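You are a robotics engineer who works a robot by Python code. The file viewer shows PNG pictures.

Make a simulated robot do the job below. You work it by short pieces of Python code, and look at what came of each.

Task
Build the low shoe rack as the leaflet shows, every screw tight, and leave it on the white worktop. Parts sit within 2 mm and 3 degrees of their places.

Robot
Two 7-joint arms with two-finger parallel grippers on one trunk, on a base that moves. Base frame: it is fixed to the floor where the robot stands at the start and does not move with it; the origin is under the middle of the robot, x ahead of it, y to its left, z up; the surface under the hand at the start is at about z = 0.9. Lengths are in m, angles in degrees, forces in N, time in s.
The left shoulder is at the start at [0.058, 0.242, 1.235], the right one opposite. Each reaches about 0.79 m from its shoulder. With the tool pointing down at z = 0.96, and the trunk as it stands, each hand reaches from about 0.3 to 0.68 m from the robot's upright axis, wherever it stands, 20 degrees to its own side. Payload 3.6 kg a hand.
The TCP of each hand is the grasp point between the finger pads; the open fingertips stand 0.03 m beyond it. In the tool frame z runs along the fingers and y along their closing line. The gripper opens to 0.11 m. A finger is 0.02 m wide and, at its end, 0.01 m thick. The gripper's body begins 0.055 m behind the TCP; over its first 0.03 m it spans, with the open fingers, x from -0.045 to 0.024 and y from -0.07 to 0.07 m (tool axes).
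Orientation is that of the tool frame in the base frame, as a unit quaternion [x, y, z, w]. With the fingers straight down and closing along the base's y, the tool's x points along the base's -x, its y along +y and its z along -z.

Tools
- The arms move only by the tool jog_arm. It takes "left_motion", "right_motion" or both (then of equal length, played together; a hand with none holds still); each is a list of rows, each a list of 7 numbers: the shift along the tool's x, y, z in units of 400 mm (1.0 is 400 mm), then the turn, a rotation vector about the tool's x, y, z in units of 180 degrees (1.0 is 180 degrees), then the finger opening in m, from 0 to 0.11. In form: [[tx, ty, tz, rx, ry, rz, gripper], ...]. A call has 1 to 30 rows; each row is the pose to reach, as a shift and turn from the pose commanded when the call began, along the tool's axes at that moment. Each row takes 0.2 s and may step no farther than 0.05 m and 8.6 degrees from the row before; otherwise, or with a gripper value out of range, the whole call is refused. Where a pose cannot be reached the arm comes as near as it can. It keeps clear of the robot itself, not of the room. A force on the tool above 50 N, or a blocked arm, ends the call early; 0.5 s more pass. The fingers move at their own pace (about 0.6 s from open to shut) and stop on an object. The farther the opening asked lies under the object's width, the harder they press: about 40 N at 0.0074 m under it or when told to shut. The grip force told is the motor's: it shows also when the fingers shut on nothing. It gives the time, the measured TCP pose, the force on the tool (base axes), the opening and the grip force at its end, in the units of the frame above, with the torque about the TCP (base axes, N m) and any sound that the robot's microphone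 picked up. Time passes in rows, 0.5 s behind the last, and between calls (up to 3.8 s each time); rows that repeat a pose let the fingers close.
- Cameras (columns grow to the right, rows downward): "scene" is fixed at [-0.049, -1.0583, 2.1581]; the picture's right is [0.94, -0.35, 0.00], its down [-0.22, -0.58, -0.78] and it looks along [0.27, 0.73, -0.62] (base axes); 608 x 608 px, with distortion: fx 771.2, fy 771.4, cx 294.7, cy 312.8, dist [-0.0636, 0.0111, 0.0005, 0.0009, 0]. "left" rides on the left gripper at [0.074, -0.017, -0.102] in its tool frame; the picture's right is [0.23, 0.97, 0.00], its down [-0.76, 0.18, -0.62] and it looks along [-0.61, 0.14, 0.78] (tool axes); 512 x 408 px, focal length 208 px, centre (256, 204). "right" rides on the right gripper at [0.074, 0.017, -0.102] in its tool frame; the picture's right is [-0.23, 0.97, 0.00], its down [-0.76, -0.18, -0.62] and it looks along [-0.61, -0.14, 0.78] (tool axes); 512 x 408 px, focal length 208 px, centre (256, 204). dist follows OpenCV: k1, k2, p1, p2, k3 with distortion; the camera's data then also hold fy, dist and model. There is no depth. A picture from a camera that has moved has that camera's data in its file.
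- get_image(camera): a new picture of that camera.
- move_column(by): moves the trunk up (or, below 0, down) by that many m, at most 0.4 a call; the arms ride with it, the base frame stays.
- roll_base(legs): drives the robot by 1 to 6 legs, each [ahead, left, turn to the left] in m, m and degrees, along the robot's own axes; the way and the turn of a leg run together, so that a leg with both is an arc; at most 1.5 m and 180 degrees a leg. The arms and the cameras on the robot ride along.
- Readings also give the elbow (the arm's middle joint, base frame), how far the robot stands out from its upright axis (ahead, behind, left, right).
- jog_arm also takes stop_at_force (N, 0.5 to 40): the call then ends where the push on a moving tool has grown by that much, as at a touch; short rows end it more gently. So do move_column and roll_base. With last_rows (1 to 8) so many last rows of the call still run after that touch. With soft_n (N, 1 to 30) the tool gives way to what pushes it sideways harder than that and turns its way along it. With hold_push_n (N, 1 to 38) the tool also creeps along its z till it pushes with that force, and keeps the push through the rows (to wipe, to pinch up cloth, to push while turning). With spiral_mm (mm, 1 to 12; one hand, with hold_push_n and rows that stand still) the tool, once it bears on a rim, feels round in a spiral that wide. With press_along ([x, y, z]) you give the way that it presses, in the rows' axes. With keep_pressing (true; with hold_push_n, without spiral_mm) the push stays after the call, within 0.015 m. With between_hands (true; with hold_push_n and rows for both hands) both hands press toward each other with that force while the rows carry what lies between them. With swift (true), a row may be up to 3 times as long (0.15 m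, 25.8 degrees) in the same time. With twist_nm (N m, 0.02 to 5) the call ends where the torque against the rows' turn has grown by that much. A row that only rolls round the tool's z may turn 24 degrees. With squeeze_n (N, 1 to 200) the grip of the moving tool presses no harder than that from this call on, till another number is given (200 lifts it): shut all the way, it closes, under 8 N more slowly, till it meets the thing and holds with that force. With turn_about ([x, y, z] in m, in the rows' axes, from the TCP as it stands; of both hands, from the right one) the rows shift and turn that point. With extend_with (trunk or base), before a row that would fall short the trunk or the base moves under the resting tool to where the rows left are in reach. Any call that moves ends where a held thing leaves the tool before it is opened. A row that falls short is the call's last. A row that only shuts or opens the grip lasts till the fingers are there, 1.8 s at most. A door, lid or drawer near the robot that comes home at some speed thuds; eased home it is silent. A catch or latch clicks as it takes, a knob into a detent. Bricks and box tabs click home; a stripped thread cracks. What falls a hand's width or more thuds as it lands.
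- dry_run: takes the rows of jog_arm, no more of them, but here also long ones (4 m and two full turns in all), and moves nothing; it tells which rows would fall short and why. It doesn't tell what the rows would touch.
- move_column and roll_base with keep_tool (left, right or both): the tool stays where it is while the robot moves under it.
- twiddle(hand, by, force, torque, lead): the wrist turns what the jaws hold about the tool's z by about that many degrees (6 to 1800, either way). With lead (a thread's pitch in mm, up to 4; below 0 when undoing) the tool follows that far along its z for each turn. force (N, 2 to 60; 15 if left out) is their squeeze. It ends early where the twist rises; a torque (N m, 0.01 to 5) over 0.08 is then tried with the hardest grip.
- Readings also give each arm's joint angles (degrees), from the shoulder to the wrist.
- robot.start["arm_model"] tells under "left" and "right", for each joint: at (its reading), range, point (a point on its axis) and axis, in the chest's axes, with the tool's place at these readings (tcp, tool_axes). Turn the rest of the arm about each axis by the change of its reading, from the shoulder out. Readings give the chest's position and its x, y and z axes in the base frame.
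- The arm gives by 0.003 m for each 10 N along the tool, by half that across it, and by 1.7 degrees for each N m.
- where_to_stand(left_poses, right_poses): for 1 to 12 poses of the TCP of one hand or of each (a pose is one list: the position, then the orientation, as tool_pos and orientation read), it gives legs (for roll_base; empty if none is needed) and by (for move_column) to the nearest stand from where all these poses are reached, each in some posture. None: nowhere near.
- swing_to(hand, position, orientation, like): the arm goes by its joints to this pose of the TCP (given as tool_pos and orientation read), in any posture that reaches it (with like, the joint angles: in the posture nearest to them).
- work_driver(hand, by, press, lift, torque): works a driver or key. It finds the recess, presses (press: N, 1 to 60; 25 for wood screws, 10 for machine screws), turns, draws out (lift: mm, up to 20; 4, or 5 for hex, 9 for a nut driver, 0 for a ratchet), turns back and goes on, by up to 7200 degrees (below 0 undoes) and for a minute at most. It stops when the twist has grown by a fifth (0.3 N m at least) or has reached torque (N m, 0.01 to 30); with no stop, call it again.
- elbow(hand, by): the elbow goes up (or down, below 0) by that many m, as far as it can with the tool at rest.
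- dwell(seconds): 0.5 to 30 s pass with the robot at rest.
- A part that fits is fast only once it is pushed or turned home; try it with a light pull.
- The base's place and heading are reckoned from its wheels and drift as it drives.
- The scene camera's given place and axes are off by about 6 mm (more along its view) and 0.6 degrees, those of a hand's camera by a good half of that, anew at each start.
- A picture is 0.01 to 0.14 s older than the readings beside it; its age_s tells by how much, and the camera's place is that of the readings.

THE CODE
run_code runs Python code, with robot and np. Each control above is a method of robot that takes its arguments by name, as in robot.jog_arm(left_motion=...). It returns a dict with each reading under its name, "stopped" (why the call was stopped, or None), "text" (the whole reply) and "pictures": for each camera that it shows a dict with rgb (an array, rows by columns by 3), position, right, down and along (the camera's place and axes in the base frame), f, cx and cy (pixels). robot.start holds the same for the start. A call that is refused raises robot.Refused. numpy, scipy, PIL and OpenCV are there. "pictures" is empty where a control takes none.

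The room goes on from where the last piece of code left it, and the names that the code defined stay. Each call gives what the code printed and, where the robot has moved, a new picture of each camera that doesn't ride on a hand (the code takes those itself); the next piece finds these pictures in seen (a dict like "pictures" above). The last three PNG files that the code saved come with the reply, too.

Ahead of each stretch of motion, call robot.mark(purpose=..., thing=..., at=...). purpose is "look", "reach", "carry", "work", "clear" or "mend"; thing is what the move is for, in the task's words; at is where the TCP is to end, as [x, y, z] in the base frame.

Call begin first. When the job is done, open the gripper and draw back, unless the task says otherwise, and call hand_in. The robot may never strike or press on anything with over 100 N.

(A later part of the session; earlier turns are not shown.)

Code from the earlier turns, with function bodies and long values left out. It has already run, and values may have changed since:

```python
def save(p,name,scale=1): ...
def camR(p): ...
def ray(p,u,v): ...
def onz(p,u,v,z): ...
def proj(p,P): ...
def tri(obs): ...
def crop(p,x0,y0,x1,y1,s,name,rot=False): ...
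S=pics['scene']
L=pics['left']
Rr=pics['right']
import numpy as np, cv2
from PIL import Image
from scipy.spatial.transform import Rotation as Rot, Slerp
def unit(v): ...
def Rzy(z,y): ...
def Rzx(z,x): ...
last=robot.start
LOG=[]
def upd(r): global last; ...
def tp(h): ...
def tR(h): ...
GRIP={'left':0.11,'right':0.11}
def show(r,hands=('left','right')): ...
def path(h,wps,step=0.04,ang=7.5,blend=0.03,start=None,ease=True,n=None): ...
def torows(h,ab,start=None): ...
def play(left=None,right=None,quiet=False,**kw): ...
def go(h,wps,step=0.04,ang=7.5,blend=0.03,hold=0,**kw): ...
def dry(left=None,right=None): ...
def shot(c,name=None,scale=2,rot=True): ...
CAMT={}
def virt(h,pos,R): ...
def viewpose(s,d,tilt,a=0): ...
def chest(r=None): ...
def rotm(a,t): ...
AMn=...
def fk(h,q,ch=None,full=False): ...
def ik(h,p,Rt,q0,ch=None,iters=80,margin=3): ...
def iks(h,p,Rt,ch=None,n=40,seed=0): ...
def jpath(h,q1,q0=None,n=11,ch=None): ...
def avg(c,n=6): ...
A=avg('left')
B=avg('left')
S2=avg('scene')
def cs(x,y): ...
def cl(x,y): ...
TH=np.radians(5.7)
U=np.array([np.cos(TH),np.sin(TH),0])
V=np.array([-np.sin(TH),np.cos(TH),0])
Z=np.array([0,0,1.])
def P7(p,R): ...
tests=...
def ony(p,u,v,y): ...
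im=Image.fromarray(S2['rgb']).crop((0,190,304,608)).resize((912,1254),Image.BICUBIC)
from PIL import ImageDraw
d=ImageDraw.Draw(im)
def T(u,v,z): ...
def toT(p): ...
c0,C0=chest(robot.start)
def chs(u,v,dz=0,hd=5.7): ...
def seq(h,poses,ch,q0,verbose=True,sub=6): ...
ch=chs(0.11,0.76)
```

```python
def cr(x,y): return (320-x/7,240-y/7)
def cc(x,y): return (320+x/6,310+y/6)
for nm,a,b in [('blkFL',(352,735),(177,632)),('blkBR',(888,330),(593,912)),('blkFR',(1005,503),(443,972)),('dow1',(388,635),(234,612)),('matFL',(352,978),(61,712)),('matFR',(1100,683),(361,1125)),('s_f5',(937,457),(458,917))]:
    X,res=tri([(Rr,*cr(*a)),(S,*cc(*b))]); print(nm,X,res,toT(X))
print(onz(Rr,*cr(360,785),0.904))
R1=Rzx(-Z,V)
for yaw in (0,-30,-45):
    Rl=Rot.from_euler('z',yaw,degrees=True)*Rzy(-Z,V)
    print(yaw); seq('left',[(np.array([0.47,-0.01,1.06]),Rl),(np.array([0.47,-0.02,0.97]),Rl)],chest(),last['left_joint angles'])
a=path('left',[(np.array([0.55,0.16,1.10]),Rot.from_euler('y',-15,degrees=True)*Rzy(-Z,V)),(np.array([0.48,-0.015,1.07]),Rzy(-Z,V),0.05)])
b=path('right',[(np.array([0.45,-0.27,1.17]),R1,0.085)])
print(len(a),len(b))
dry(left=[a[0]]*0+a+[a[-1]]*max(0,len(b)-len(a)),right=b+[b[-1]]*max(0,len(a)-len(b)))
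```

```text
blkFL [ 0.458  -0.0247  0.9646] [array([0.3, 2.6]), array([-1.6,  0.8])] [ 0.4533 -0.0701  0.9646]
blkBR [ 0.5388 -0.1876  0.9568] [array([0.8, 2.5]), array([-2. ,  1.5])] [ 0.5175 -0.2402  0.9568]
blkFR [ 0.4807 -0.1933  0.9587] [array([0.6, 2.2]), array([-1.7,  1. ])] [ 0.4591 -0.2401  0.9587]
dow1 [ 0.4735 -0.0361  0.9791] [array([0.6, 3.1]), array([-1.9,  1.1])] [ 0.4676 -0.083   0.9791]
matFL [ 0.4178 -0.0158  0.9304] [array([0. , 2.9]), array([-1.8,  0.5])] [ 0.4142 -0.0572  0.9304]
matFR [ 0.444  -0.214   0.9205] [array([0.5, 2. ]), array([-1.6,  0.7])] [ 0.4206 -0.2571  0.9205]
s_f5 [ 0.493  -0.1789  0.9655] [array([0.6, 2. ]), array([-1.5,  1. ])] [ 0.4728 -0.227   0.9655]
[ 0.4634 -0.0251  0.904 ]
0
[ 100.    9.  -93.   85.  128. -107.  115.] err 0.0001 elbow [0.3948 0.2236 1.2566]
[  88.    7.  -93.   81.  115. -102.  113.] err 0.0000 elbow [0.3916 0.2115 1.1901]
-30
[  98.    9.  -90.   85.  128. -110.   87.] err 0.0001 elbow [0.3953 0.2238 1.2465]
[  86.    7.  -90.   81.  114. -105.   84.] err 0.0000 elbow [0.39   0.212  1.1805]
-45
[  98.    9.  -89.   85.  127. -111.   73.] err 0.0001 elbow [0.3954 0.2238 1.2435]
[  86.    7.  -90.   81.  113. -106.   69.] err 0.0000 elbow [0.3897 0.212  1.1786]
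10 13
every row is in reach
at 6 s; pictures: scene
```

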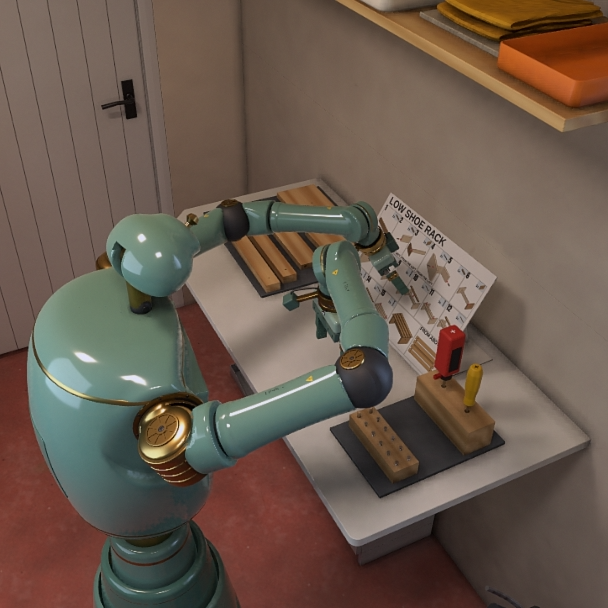

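```python
RdL=Rzy(-Z,V)
a=path('left',[(np.array([0.56,0.19,1.11]),Rot.from_euler('y',-15,degrees=True)*RdL),(np.array([0.485,0.025,1.08]),RdL,0.05)],n=13)
b=path('right',[(np.array([0.44,-0.2,1.17]),Rot.from_euler('z',-40,degrees=True)*tR('right')),(np.array([0.45,-0.27,1.17]),R1,0.09)])
print(len(a),len(b))
robot.mark(purpose='reach',thing='dowel',at=[0.4735,-0.03,0.985])
play(left=a,right=b)
D1=avg('left'); save(D1,'a.png',2); Rb=avg('right'); save(Rb,'b.png',2); S3=avg('scene')
for h,p in (('left',D1),('right',Rb),('left',A),('left',B)):
    print(h,p['tR'].inv().apply(p['position']-p['tp']),np.degrees(Rot.from_matrix(CAMT[h][1].T@p['tR'].inv().as_matrix()@camR(p)).as_rotvec()))
```

```text
13 13
t 9.7 stopped: None
  left [0.4819 0.0292 1.085 ] [-0.05   0.999  0.     0.   ] F [-1.1, 0.0, 0.8] M [-0.02, 0.0, -0.03] gap 0.05 0.1 q [102.7, 14.9, -91.8, 86.9, 131.8, -109.8, 113.1]
  right [ 0.4503 -0.2721  1.17  ] [ 0.672  0.74   0.001 -0.003] F [-0.1, 0.5, 0.1] M [0.01, 0.04, 0.02] gap 0.0897 0.1 q [123.5, 53.3, -102.8, 104.9, -110.7, 116.4, -83.9]
  | left joints allow a turn about the tool's z of: [320.0, -100.0]
  | right joints allow a turn about the tool's z of: [280.0, -90.0]
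left [ 0.072  -0.017  -0.1024] [0.1371 0.0952 0.003 ]
right [ 0.0745  0.0165 -0.1013] [ 0.0722 -0.0721  0.0042]
left [ 0.0725 -0.0157 -0.1003] [0.0966 0.0243 0.0613]
left [ 0.0732 -0.0178 -0.1024] [0.1289 0.1734 0.0207]
at 10 s; pictures: scene, a.png, b.png
```

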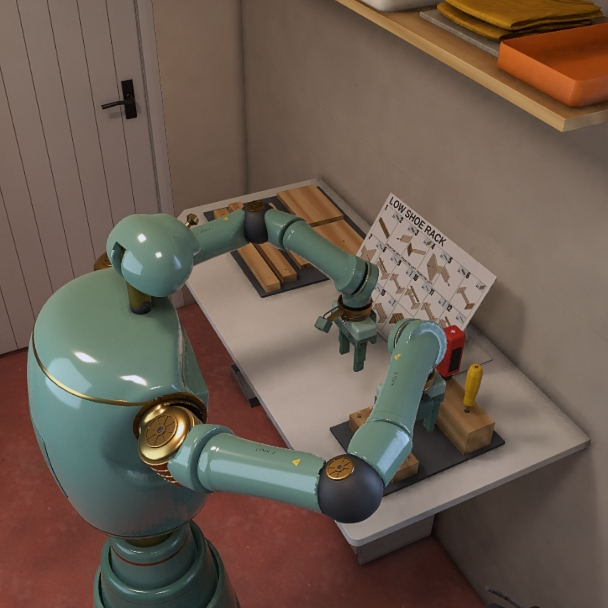

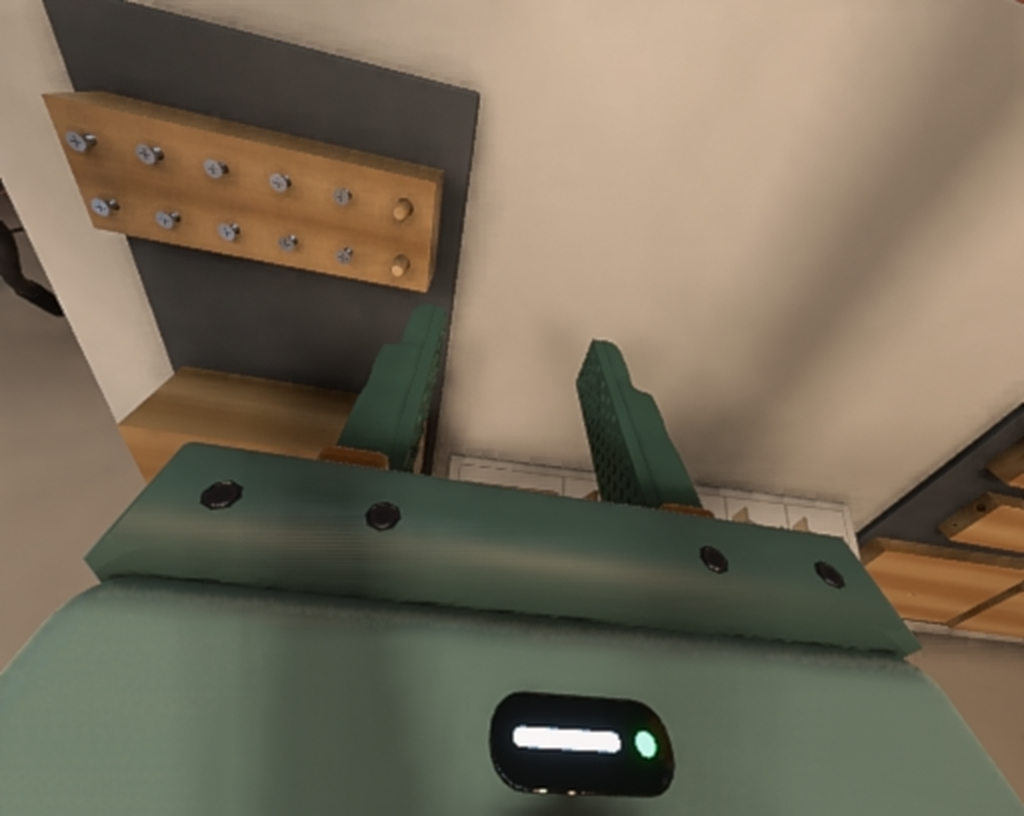

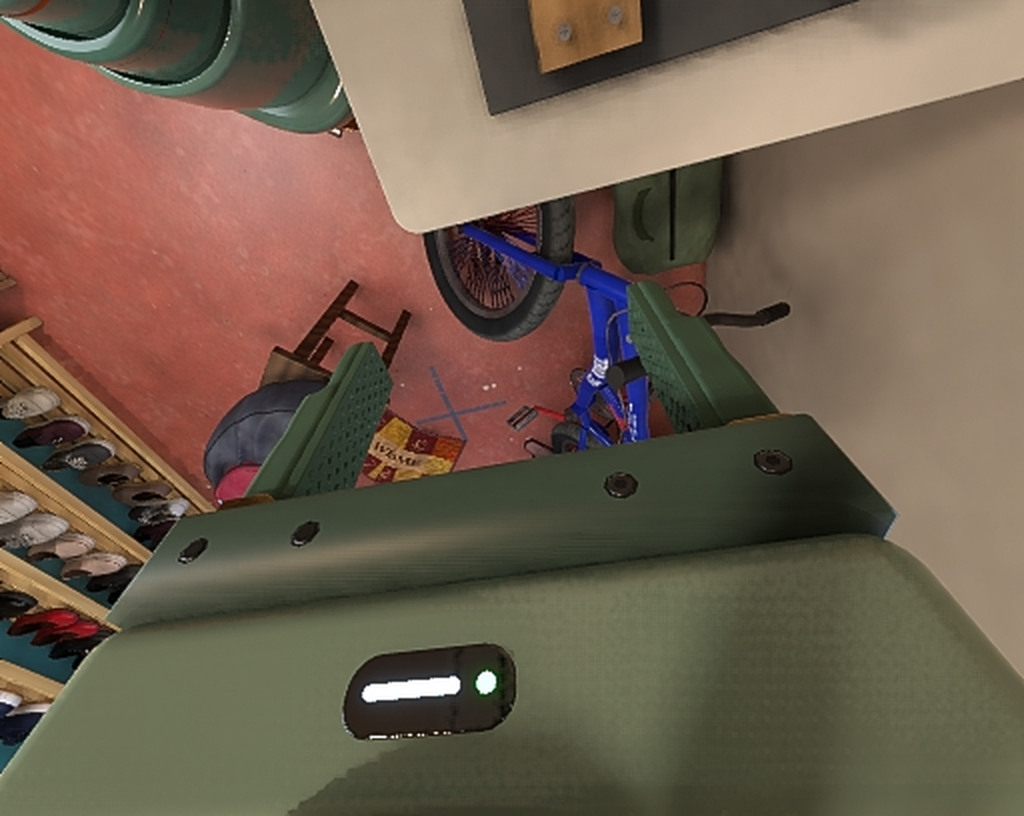

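```python
r=robot.get_image(camera='left'); print(r.keys()); print(r['text'])
for i in range(3):
    r=robot.get_image(camera='left'); p=r['pictures']['left']; print(p['position'],p['along'],p['age_s'])
print(LOG[-1]['text'])
for h in ('left','right'):
    x,R=fk(h,last[h+'_joint angles']); print(h,x,tp(h))
crop(D1,10,30,250,160,6,'a.png',True)
```

```text
dict_keys(['stopped', 'text', 'taken', 'pictures'])
taken
[0.412  0.0051 1.1874] [ 0.5892  0.2008 -0.7827] 0.024
[0.412  0.0051 1.1874] [ 0.5892  0.2008 -0.7827] 0.024
[0.412  0.0051 1.1874] [ 0.5892  0.2008 -0.7827] 0.024
time: 9.7
left_tool_pos: [0.4819, 0.0292, 1.085]
left_orientation: [-0.05, 0.999, 0.0, 0.0]
left_wrist_force: [-1.1, 0.0, 0.8]
left_moment: [-0.02, 0.0, -0.03]
left_finger_gap: 0.05
left_finger_force: 0.1
left_joint angles: [102.7, 14.9, -91.8, 86.9, 131.8, -109.8, 113.1]
left_elbow: [0.3659, 0.2944, 1.268]
right_tool_pos: [0.4503, -0.2721, 1.17]
right_orientation: [0.672, 0.74, 0.001, -0.003]
right_wrist_force: [-0.1, 0.5, 0.1]
right_moment: [0.01, 0.04, 0.02]
right_finger_gap: 0.0897
right_finger_force: 0.1
right_joint angles: [123.5, 53.3, -102.8, 104.9, -110.7, 116.4, -83.9]
right_elbow: [0.2459, -0.4757, 1.3247]
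left joints allow a turn about the tool's z of: [320.0, -100.0]
right joints allow a turn about the tool's z of: [280.0, -90.0]
trunk travel left (down, up): [-0.35, 0.413]
robot x, y, heading: [0.0018, -0.0018, -0.0]
stands out: [0.537, 0.27, 0.354, 0.546]
chest position: [0.0395, -0.0003, 1.2372]
chest axes: [[0.9943, 0.0, -0.1062], [0.0, 1.0, 0.0001], [0.1062, -0.0001, 0.9943]]
left [0.4828 0.0284 1.0845] [0.4819 0.0292 1.085 ]
right [ 0.4508 -0.271   1.17  ] [ 0.4503 -0.2721  1.17  ]
at 10 s; pictures: a.png
```

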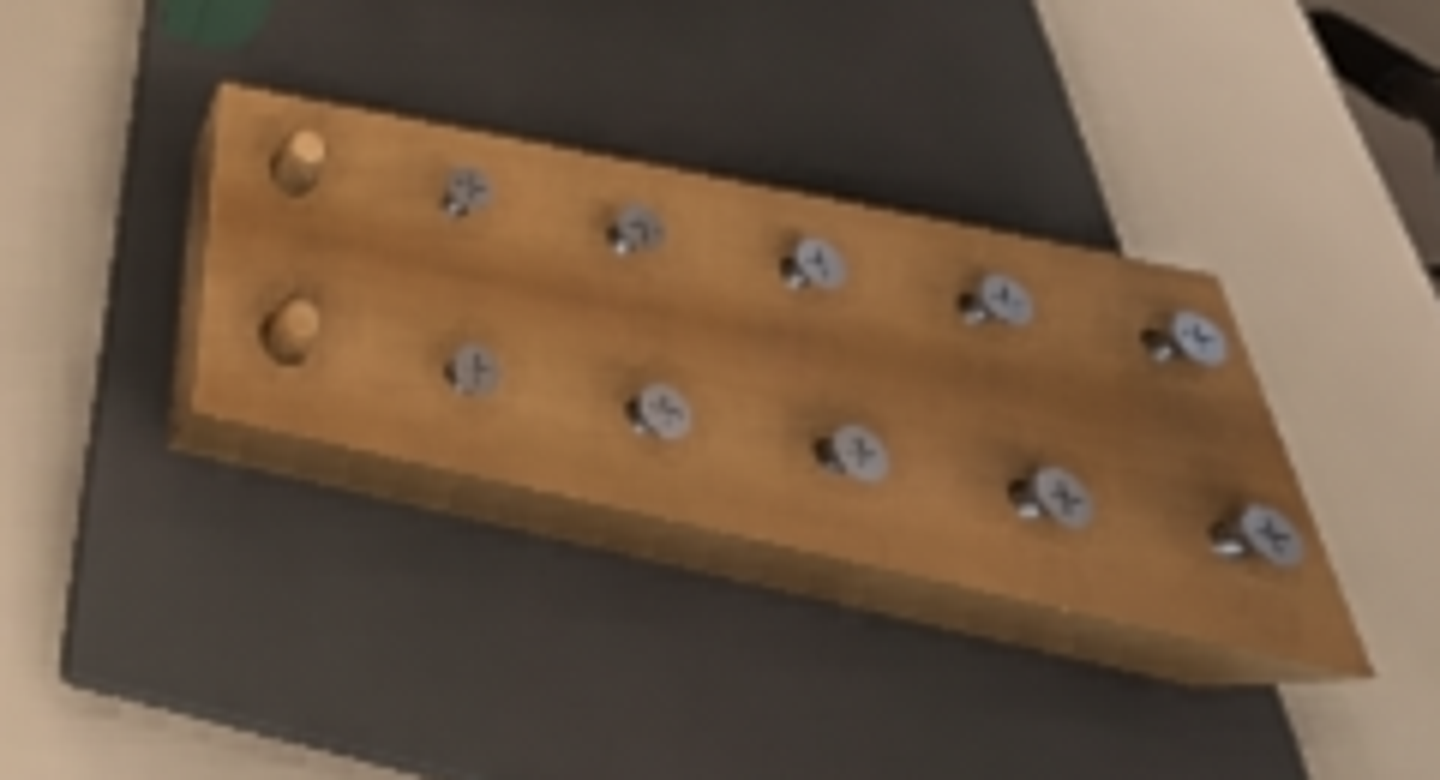

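```python
def comp(cmd,meas,tgt):
    D=cmd[1]*meas[1].inv(); return cmd[0]+D.apply(tgt[0]-meas[0]), D*tgt[1]
def mp(r,h): return np.array(r[h+'_tool_pos']),Rot.from_quat(r[h+'_orientation'])
cmd=viewpose(0.30,0.235,10)
def rep(cmd,r,h):
    m=mp(r,h); print(h,'cmd',cmd[0],'meas-cmd',(m[0]-cmd[0])*1000,np.degrees((m[1]*cmd[1].inv()).as_rotvec()))
rep(cmd,LOG[0],'left')
cmd=comp(cmd,mp(LOG[0],'left'),viewpose(0.165,0.215,10)); rep(cmd,LOG[1],'left')
cmd=comp(cmd,mp(LOG[1],'left'),(np.array([0.485,0.025,1.08]),RdL)); rep(cmd,LOG[2],'left')
print(LOG[0]['chest position'],LOG[1]['chest position'],LOG[2]['chest position'])
for r,p in zip([robot.start]+LOG[:3],[L,A,B,D1]):
    x,R=fk('left',r['left_joint angles'],(np.array([0.039,0,1.237]),C0))
    print((p['position']-x)@R, np.degrees(Rot.from_matrix(CAMT['left'][1].T@R.T@camR(p)).as_rotvec()), (np.array(r['left_tool_pos'])-x)*1000)
```

```text
left cmd [0.7221 0.2548 1.2314] meas-cmd [-0.7438 -0.5302 -0.1411] [-0.1196 -0.1994  0.3077]
left cmd [0.6769 0.2507 1.1032] meas-cmd [ 2.5713 -0.248  -2.3624] [ 0.0766 -0.1515  0.0011]
left cmd [0.4824 0.0252 1.0832] meas-cmd [-0.4703  3.9754  1.8216] [ 0.0766 -0.1515  0.0317]
[0.0381, 0.0006, 1.2387] [0.0394, -0.0, 1.2372] [0.0395, -0.0003, 1.2372]
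[ 0.0724 -0.0169 -0.1011] [ 0.0213  0.1019 -0.0002] [ 0.7316  1.2901 -1.0128]
[ 0.0721 -0.0159 -0.102 ] [ 0.0121  0.0539 -0.0323] [-0.5719 -0.2435  1.6886]
[ 0.0727 -0.0166 -0.1024] [0.0062 0.0912 0.011 ] [0.5772 0.9892 0.6663]
[ 0.0722 -0.0164 -0.1034] [0.1357 0.1022 0.0307] [-0.3073  0.5467  0.9843]
at 10 s; pictures: none, as the robot has not moved
```

```python
def cd(x,y): return (250-x/6-0.5,160-y/6-0.5)
def cr(x,y): return (320-x/7-0.5,240-y/7-0.5)
def blob(p,u,v,rad=6,mode='gray',it=3):
    im=np.asarray(p['rgb'],float); 
    if mode=='gray': f=(im[...,2]/(im[...,0]+8))
    elif mode=='dark': f=-im.mean(2)
    else: f=im.mean(2)
    for k in range(it):
        x0,y0=int(round(u)),int(round(v)); R=int(rad)+2
        ys,xs=np.mgrid[max(0,y0-R):min(f.shape[0],y0+R+1),max(0,x0-R):min(f.shape[1],x0+R+1)]; w=f[ys,xs]; d=np.hypot(xs-u,ys-v)
        bg=np.median(w[(d>rad)&(d<=rad+2)]); w=(w-bg)*(d<=rad); w=np.clip(w-0.3*w.max(),0,0.45*w.max() if mode=='gray' else None)
        u,v=(w*xs).sum()/w.sum(),(w*ys).sum()/w.sum()
    return u,v
scD=[(476,366),(665,411),(860,452),(1063,496),(1272,533),(469,189),(638,227),(819,263),(1005,299),(1198,338)]
scR=[(507,607),(621,570),(731,533),(838,495),(939,456),(461,501),(572,470),(679,436),(782,402),(881,368)]
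for a,b in zip(scD,scR):
    X,res=tri([(D1,*cd(*a)),(Rr,*cr(*b))]); print(toT(X),res)
for nm,a,b in [('d1',(301,317),(388,636)),('d2',(308,146),(347,526)),('blkBL',(220,84),(277,522)),('blkBR',(1217,276),(888,330)),('blkFR',(1375,677),(1005,503)),('blkFL',(191,412),(352,735)),('mat',(62,680),(352,978))]:
    X,res=tri([(D1,*cd(*a)),(Rr,*cr(*b))]); print(nm,X,toT(X),res)
print(tri([(D1,225,227),(L,61,208)]),tri([(D1,423.5,251.5),(L,255,218)]))
```

```text
[ 0.4883 -0.123   0.912 ] [array([ 0.7, -0.5]), array([-0.2,  0.5])]
[ 0.4847 -0.1538  0.9225] [array([ 1.1, -1.1]), array([-0.3,  0.9])]
[ 0.4834 -0.1844  0.9285] [array([ 1.4, -1.8]), array([-0.2,  1.3])]
[ 0.4826 -0.2148  0.9332] [array([ 1.4, -2.1]), array([-0.1,  1.4])]
[ 0.4833 -0.2447  0.9369] [array([ 1.5, -2.5]), array([-0.1,  1.6])]
[ 0.524  -0.1224  0.9106] [array([ 0.9, -1. ]), array([-0.2,  0.8])]
[ 0.5205 -0.1544  0.9174] [array([ 1.1, -1.5]), array([-0.2,  1.2])]
[ 0.5171 -0.1847  0.9262] [array([ 1.2, -2.1]), array([-0.1,  1.5])]
[ 0.5154 -0.2148  0.9318] [array([ 1.3, -2.5]), array([-0. ,  1.6])]
[ 0.514  -0.2441  0.9367] [array([ 1.2, -2.6]), array([0.1, 1.6])]
d1 [ 0.4979 -0.0406  0.9084] [ 0.4914 -0.0898  0.9084] [array([-0.1,  0. ]), array([ 0., -0.])]
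d2 [ 0.5368 -0.0367  0.9016] [ 0.5305 -0.0898  0.9016] [array([ 0.4, -0.3]), array([-0.1,  0.3])]
blkBL [ 0.562  -0.017   0.8657] [ 0.5576 -0.0728  0.8657] [array([ 0.2, -0.2]), array([-0.1,  0.2])]
blkBR [ 0.5512 -0.2018  0.9319] [ 0.5285 -0.2555  0.9319] [array([ 1.2, -3.1]), array([0.2, 1.9])]
blkFR [ 0.4893 -0.2082  0.9335] [ 0.4662 -0.2558  0.9335] [array([ 1.6, -2.4]), array([-0.1,  1.5])]
blkFL [ 0.4755 -0.0248  0.9013] [ 0.4707 -0.0719  0.9013] [array([-1.4,  0.3]), array([ 0.7, -0.7])]
mat [ 0.426  -0.0136  0.868 ] [ 0.4226 -0.0559  0.868 ] [array([-1.3,  0. ]), array([ 0.7, -0.5])]
(array([0.6959, 0.0396, 0.9093]), [array([-0.3,  1.4]), array([ 0.3, -1.2])]) (array([0.6331, 0.4558, 0.9059]), [array([-0.1,  0.8]), array([ 0.1, -0.8])])
at 10 s; pictures: none, as the robot has not moved
```

```python
CMD={'left':cmd,'right':(np.array([0.45,-0.27,1.17]),R1)}
_old_play=play
def play(left=None,right=None,quiet=False,**kw):
    ab={h:list(a) for h,a in (('left',left),('right',right)) if a is not None}
    N=max(len(a) for a in ab.values())
    for h in ab: ab[h]=ab[h]+[ab[h][-1]]*(N-len(ab[h]))
    i=0; k=int(np.ceil(N/30)); m=int(np.ceil(N/k))
    while i<N:
        args={h+'_motion':torows(h,ab[h][i:i+m],CMD[h]) for h in ab}
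        r=upd(robot.jog_arm(**args,**kw))
        for h in ab:
            e=ab[h][min(i+m,N)-1]; GRIP[h]=e[2]; CMD[h]=(e[0],e[1])
            if r['stopped'] or any(x in kw for x in ('hold_push_n','soft_n')): CMD[h]=mp(r,h); print('  CMD reset to measured')
        i+=m
        if r['stopped']: break
    if not quiet:
        show(r,list(ab))
        for h in ab: rep(CMD[h],r,h)
    return r
_path=path
def path(h,wps,step=0.04,ang=7.5,blend=0.03,start=None,ease=True,n=None):
    return _path(h,wps,step,ang,blend,start or CMD[h],ease,n)
def dry(left=None,right=None):
    args={}; N=max(len(a) for a in (left,right) if a is not None)
    for h,a in (('left',left),('right',right)):
        if a is not None:
            a=list(a)+[a[-1]]*(N-len(a))
            if len(a)>30: a=[a[int(i)] for i in np.round(np.linspace(0,len(a)-1,30))]
            args[h+'_motion']=torows(h,a,CMD[h])
    r=robot.dry_run(**args); print(r['text']); return r
X=onz(D1,*cd(301,317),0.955); print(X)
robot.mark(purpose='reach',thing='dowel',at=[X[0],X[1],0.98])
go('left',[(np.array([X[0],X[1],1.045]),RdL,0.03)],step=0.025)
D2=avg('left'); save(D2,'a.png',2); crop(D2,0,0,340,240,4,'b.png',True)
```

```text
[ 0.4835 -0.0329  0.955 ]
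t 11.0 stopped: None
  left [ 0.4822 -0.0315  1.0435] [-0.05   0.999  0.001  0.   ] F [-0.4, -0.2, -0.2] M [0.01, 0.01, 0.01] gap 0.0301 0.1 q [98.3, 4.1, -93.3, 77.6, 126.4, -106.1, 112.7]
  | left joints allow a turn about the tool's z of: [310.0, -90.0]
left cmd [ 0.4835 -0.0329  1.045 ] meas-cmd [-1.3002  1.3787 -1.5   ] [0.1144 0.0057 0.0305]
at 11 s; pictures: scene, a.png, b.png
```

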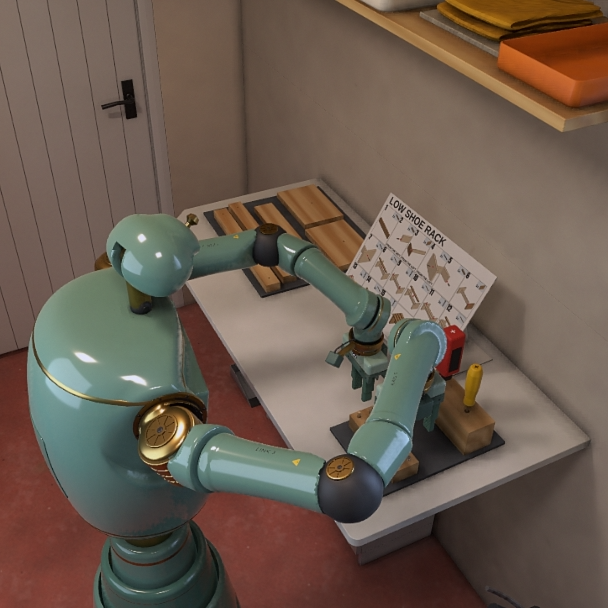

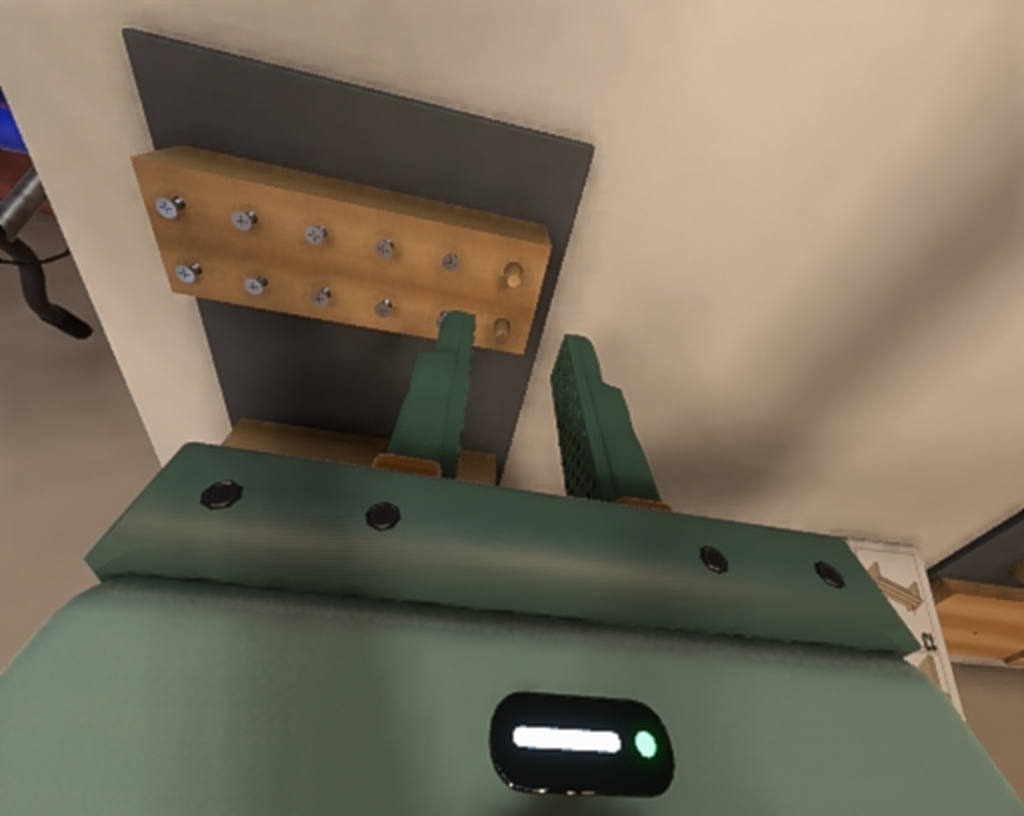

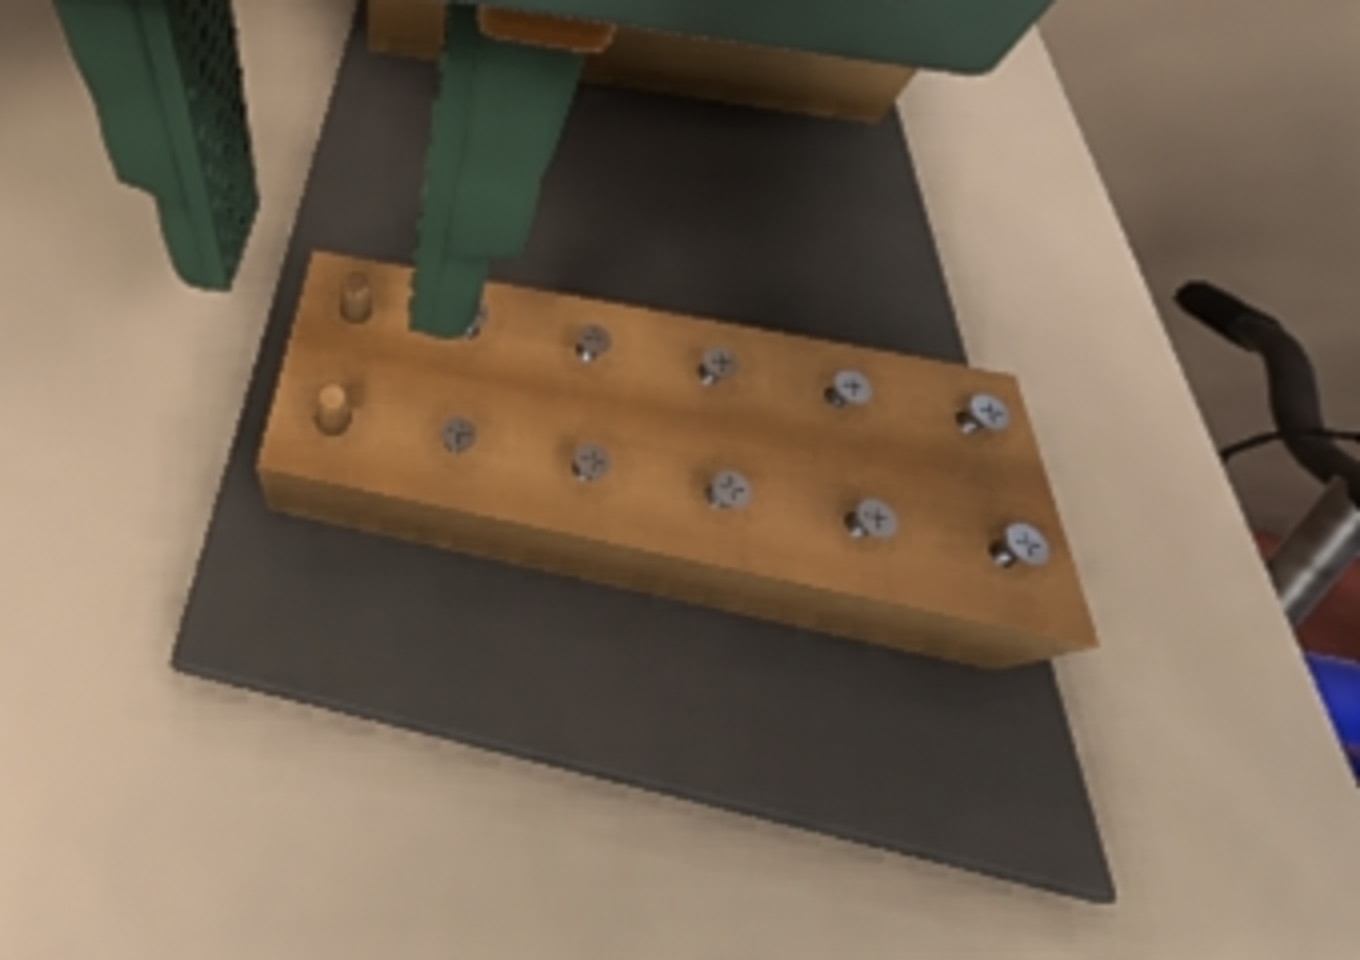

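```python
NOM={}
for h,sg in (('left',1),('right',-1)):
    # nominal mount, refined from readings
    NOM[h]=[np.array([0.0735,-0.0168*sg,-0.102]),CAMT[h][1].copy()]
NOM['left'][1]=CAMT['left'][1]@Rot.from_rotvec(np.radians([0.07,0.09,0.01])).as_matrix()
NOM['right'][1]=np.diag([1,-1,1])@NOM['left'][1]@np.diag([-1,1,1])
print(np.degrees(Rot.from_matrix(CAMT['right'][1].T@NOM['right'][1]).as_rotvec()), NOM['left'][1])
def toolcam(h,m=None):
    t,M=m or NOM[h]; return dict(position=t,right=M[:,0],down=M[:,1],along=M[:,2],f=207.9,cx=256.,cy=204.)
def overlay(p,box,s,name,lines=(),pts=(),rot=False,gain=1.0,ret=False):
    x0,y0,x1,y1=box
    a=np.clip(np.asarray(p['rgb'],float)*gain,0,255).astype(np.uint8)
    im=Image.fromarray(a).crop(box).resize(((x1-x0)*s,(y1-y0)*s),Image.BICUBIC); d=ImageDraw.Draw(im)
    for l in lines: d.line([((q[0]-x0)*s,(q[1]-y0)*s) for q in l],fill='red',width=1)
    for q in pts:
        x,y=(q[0]-x0)*s,(q[1]-y0)*s; d.line([(x-5,y),(x+5,y)],fill='cyan'); d.line([(x,y-5),(x,y+5)],fill='cyan')
    if rot: im=im.rotate(180)
    if ret: return im
    im.save(name)
def fingerlines(h,gap,m=None):
    c=toolcam(h,m); out=[]
    for s in (1,-1):
        y=s*gap/2
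        out.append(proj(c,[[0.01,y,-0.05],[0.01,y,0.03],[-0.01,y,0.03],[-0.01,y,-0.05]]))
        out.append(proj(c,[[0.01,y,0.03],[0.01,y+s*0.01,0.03],[0.01,y+s*0.01,0.0]]))
    out.append(proj(c,[[0.024,-0.07,-0.055],[0.024,0.07,-0.055]]))
    return out
overlay(D2,(180,145,340,265),8,'a.png',fingerlines('left',0.03),gain=1.5)
overlay(L,(30,125,470,335),3,'b.png',fingerlines('left',0.11),gain=1.3)
overlay(Rr,(40,125,470,335),3,'c.png',fingerlines('right',0.11),gain=1.3)
```

```text
[ 0.0551 -0.1431 -0.0774] [[ 0.2267 -0.7615 -0.6072]
 [ 0.974   0.1774  0.1411]
 [ 0.0002 -0.6234  0.7819]]
at 11 s; pictures: a.png, b.png, c.png
```

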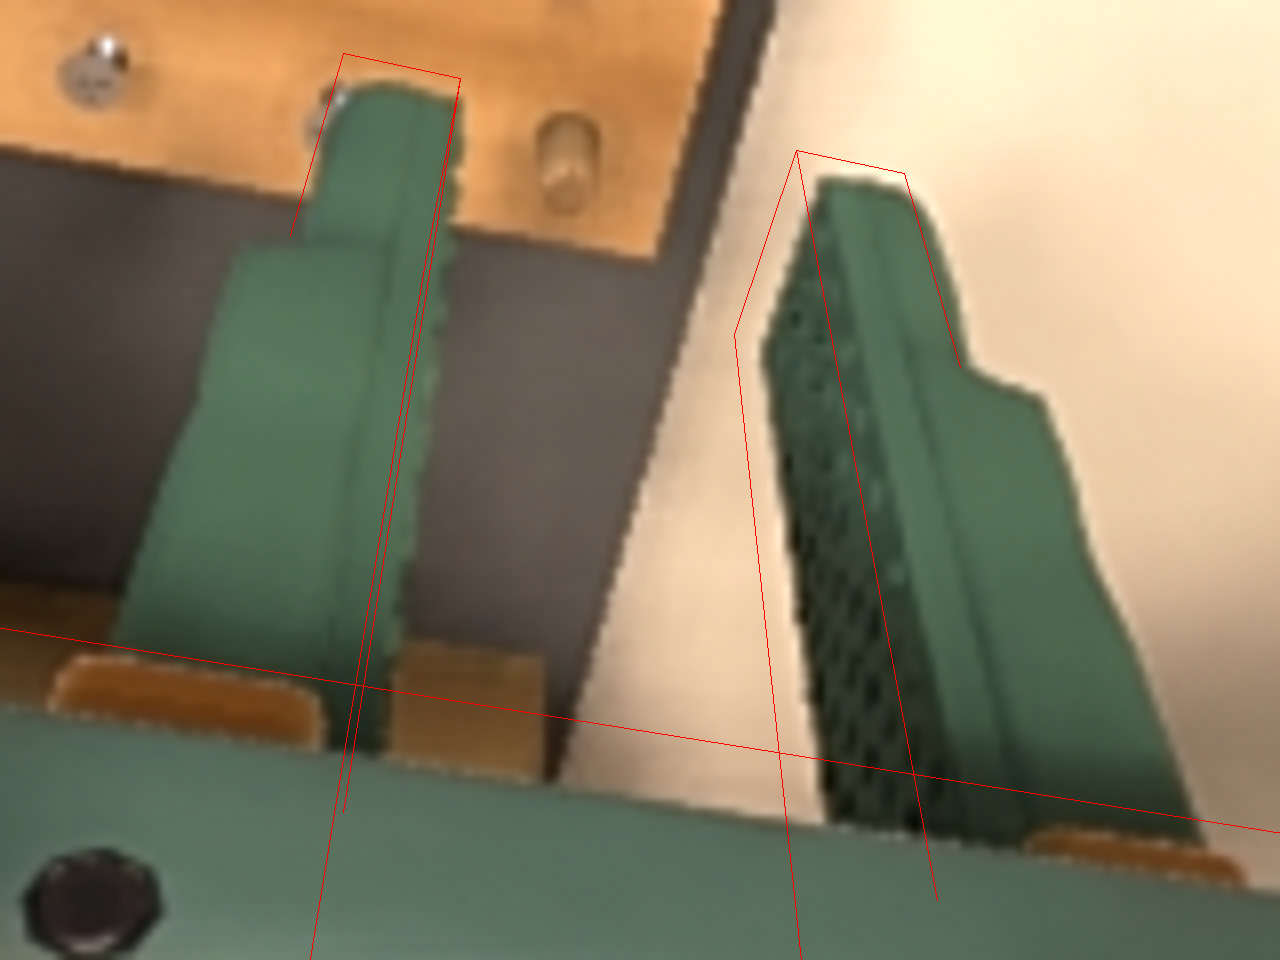

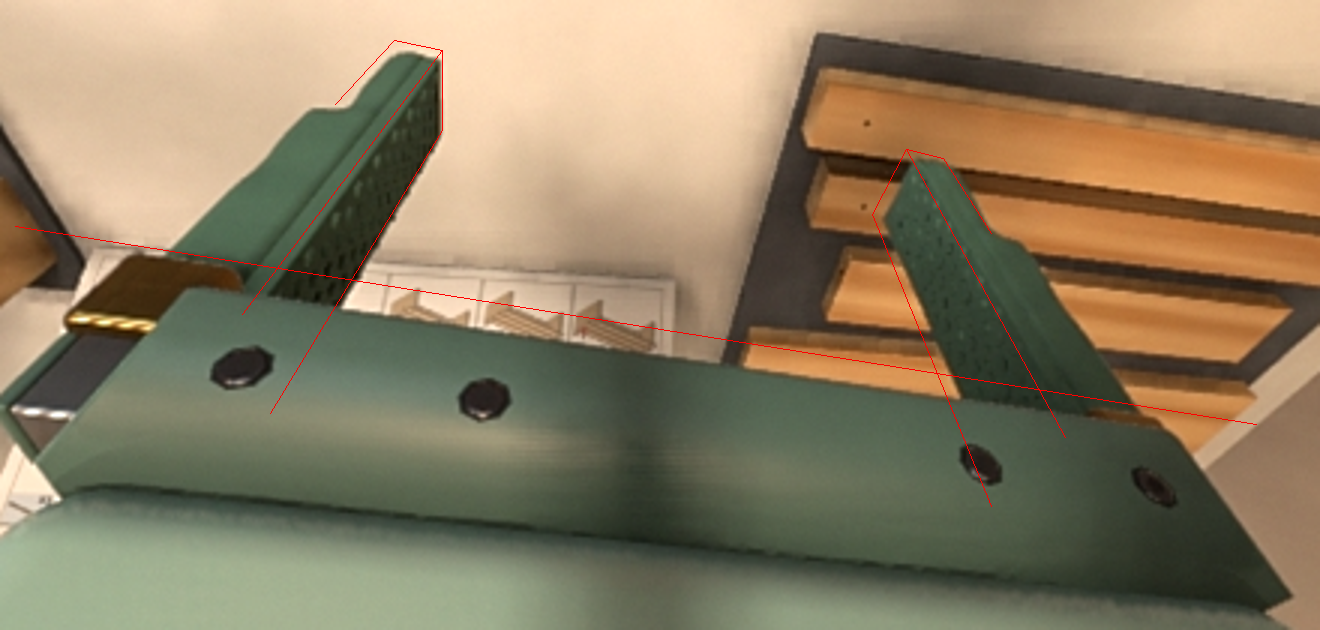

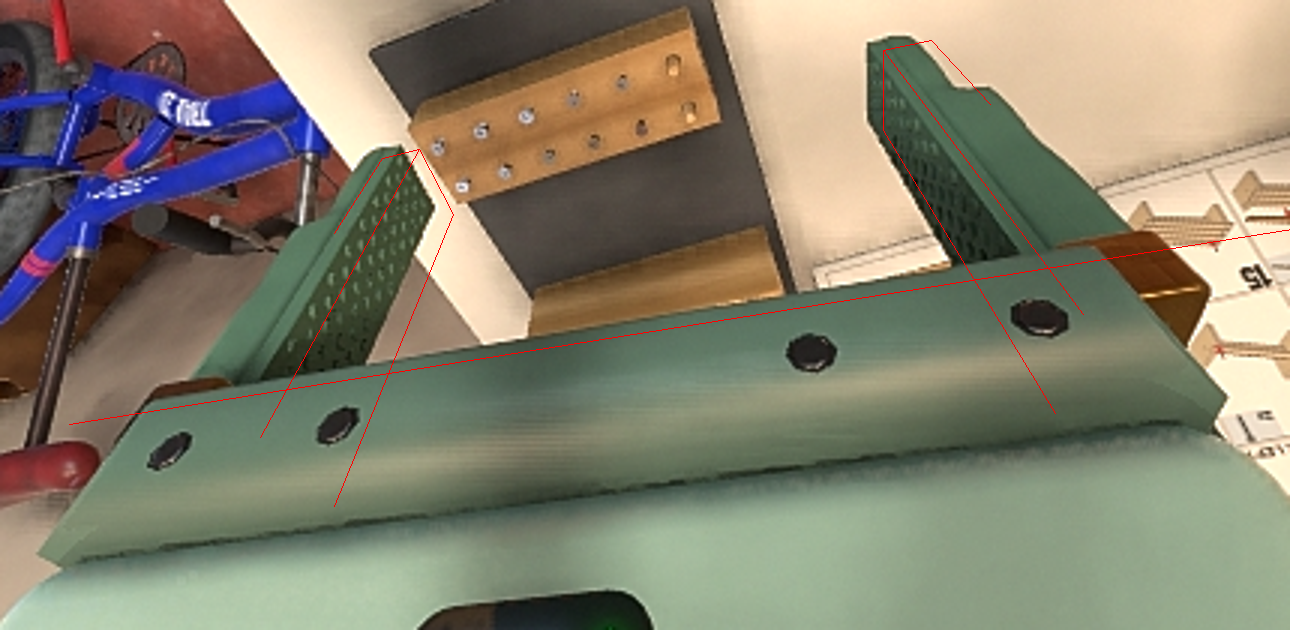

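```python
def tiles(items,name,s=12,half=(16,20),gain=1.4,cols=None):
    ims=[]
    for p,u,v in items:
        x0,y0=int(u)-half[0],int(v)-half[1]; box=(x0,y0,x0+2*half[0],y0+2*half[1])
        im=overlay(p,box,s,None,gain=gain,ret=True); d=ImageDraw.Draw(im)
        for x in range(x0,box[2]):
            if x%5==0: d.line([((x-x0)*s,0),((x-x0)*s,8)],fill='yellow'); d.text(((x-x0)*s+2,8),str(x),fill='yellow')
        for y in range(y0,box[3]):
            if y%5==0: d.line([(0,(y-y0)*s),(8,(y-y0)*s)],fill='yellow'); d.text((9,(y-y0)*s-4),str(y),fill='yellow')
        for x in range(x0,box[2]):
            for y in range(y0,box[3]):
                if x%5==0 and y%5==0: d.ellipse([(x-x0)*s-1,(y-y0)*s-1,(x-x0)*s+1,(y-y0)*s+1],fill='cyan')
        ims.append(im); print('tile origin',x0,y0,'scale',s)
    cols=cols or len(ims); w,h=ims[0].size
    o=Image.new('RGB',(w*cols,h*int(np.ceil(len(ims)/cols))))
    for i,im in enumerate(ims): o.paste(im,(w*(i%cols),h*(i//cols)))
    o.save(name)
tiles([(A,170,157),(A,335,190),(D1,218,168),(D1,297,183),(D2,232,168),(D2,285,180)],'a.png',cols=3)
tiles([(Rr,175,185),(Rr,336,152),(Rb,187,183),(Rb,322,154)],'b.png',cols=2)
for p,pts in ((A,[(110.5,247),(191,258),(356.5,280),(414.5,287.5)]),(L,[(110.5,247),(191,258),(356.5,280),(414.5,287.5)]),(Rr,[(96,275),(152.5,266.5),(310,242.5),(386.5,230.5)]),(Rb,[(96,275),(152.5,266.5),(310,242.5),(386.5,230.5)])):
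    im=np.asarray(p['rgb'],float); f=im[...,1]/(im[...,0]+im[...,2]+20)
    for u,v in pts:
        x0,y0=int(u)-14,int(v)-11; w=f[y0:y0+23,x0:x0+29]; g=im[y0:y0+23,x0:x0+29,1]
        m=((w<0.5*(np.percentile(w,10)+np.percentile(w,80)))).astype(np.uint8)
        n,lab,st,cen=cv2.connectedComponentsWithStats(m); k=1+np.argmax(st[1:,4])
        hull=cv2.convexHull(np.argwhere(lab==k)[:,::-1].astype(np.int32)); M=cv2.moments(hull)
        print(round(x0+M['m10']/M['m00']+.5,2),round(y0+M['m01']/M['m00']+.5,2),M['m00'],end=' | ')
    print()
```

```text
tile origin 154 137 scale 12
tile origin 319 170 scale 12
tile origin 202 148 scale 12
tile origin 281 163 scale 12
tile origin 216 148 scale 12
tile origin 269 160 scale 12
tile origin 159 165 scale 12
tile origin 320 132 scale 12
tile origin 171 163 scale 12
tile origin 306 134 scale 12
110.98 247.8 193.0 | 191.54 258.34 169.0 | 356.9 280.09 120.5 | 414.5 287.38 98.0 | 
110.83 247.57 173.5 | 191.7 258.28 146.5 | 356.92 279.88 105.0 | 414.75 287.38 105.0 | 
96.9 275.28 85.0 | 152.47 266.95 91.5 | 310.68 242.87 134.5 | 386.57 231.08 160.0 | 
96.6 275.53 88.5 | 152.53 266.92 93.0 | 310.44 242.7 143.5 | 386.95 231.31 181.5 |
at 11 s; pictures: a.png, b.png
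```

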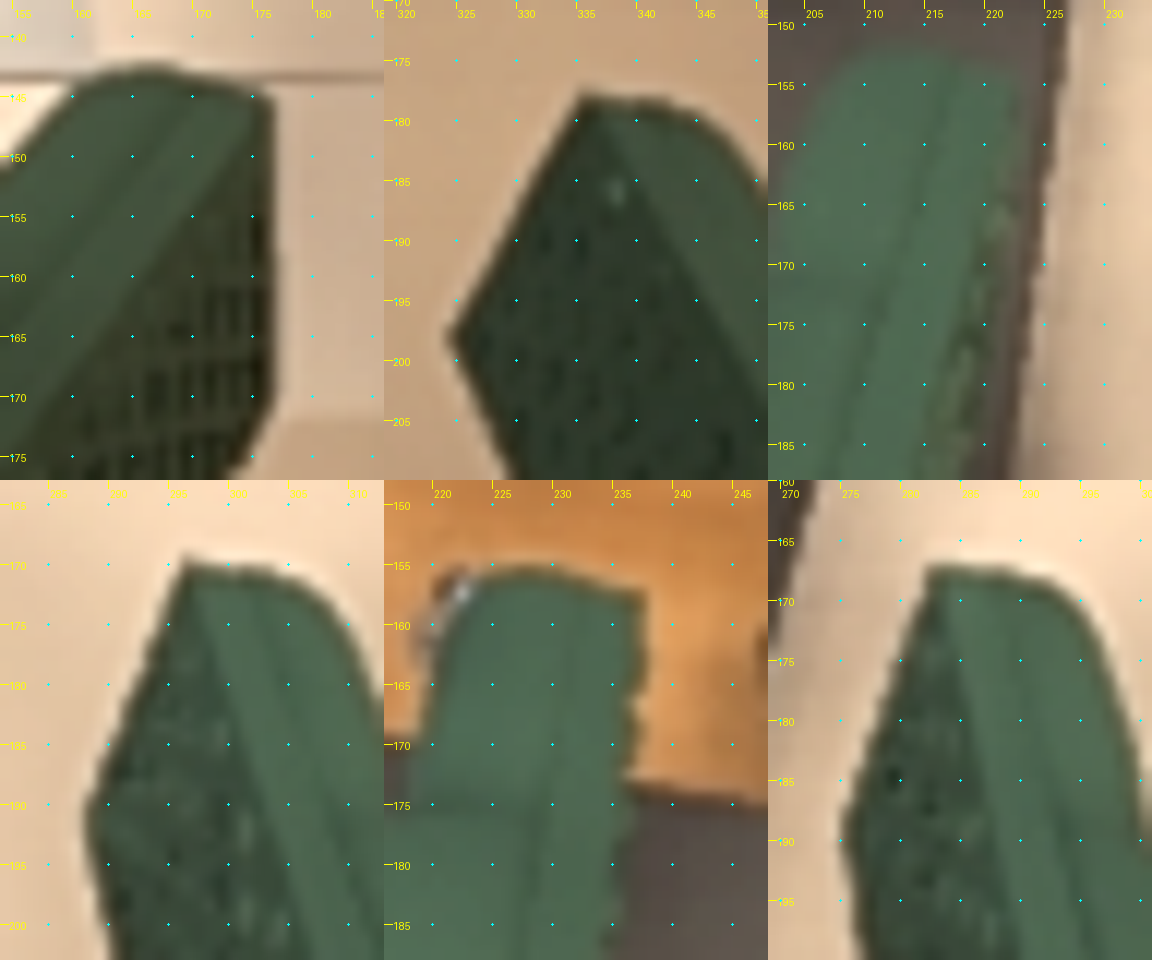

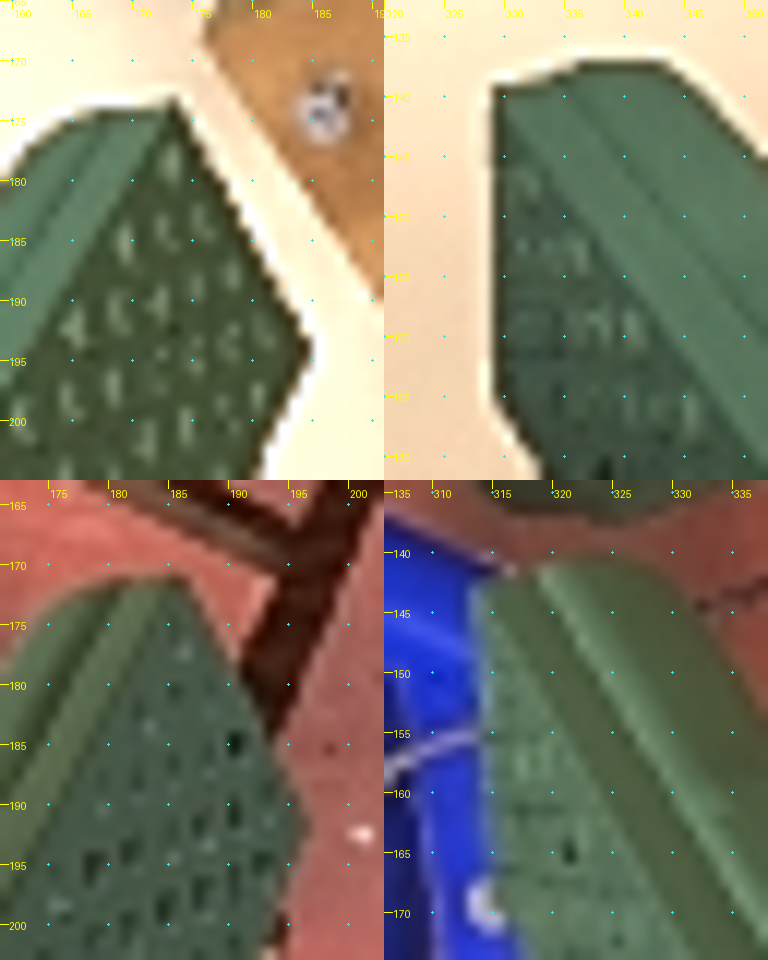

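```python
tiles([(Rb,248,50),(Rb,278,22),(Rb,312,20),(L,303,140),(D1,428,250),(D1,228,232),(L,255,222),(Rr,314,218)],'a.png',cols=4,s=10,gain=1.1)
tiles([(S3,332,428),(S3,380,492),(S3,500,442),(S3,262,292),(S3,207,212),(S3,391,196),(S3,493,277),(S3,282,275)],'b.png',cols=4,s=10,gain=1.4)
tiles([(A,448,165),(A,78,170),(L,318,168),(L,500,192),(L,485,212),(L,305,170),(D2,470,300),(D1,485,262)],'c.png',cols=4,s=10,gain=1.2)
```

```text
tile origin 232 30 scale 10
tile origin 262 2 scale 10
tile origin 296 0 scale 10
tile origin 287 120 scale 10
tile origin 412 230 scale 10
tile origin 212 212 scale 10
tile origin 239 202 scale 10
tile origin 298 198 scale 10
tile origin 316 408 scale 10
tile origin 364 472 scale 10
tile origin 484 422 scale 10
tile origin 246 272 scale 10
tile origin 191 192 scale 10
tile origin 375 176 scale 10
tile origin 477 257 scale 10
tile origin 266 255 scale 10
tile origin 432 145 scale 10
tile origin 62 150 scale 10
tile origin 302 148 scale 10
tile origin 484 172 scale 10
tile origin 469 192 scale 10
tile origin 289 150 scale 10
tile origin 454 280 scale 10
tile origin 469 242 scale 10
at 11 s; pictures: a.png, b.png, c.png
```

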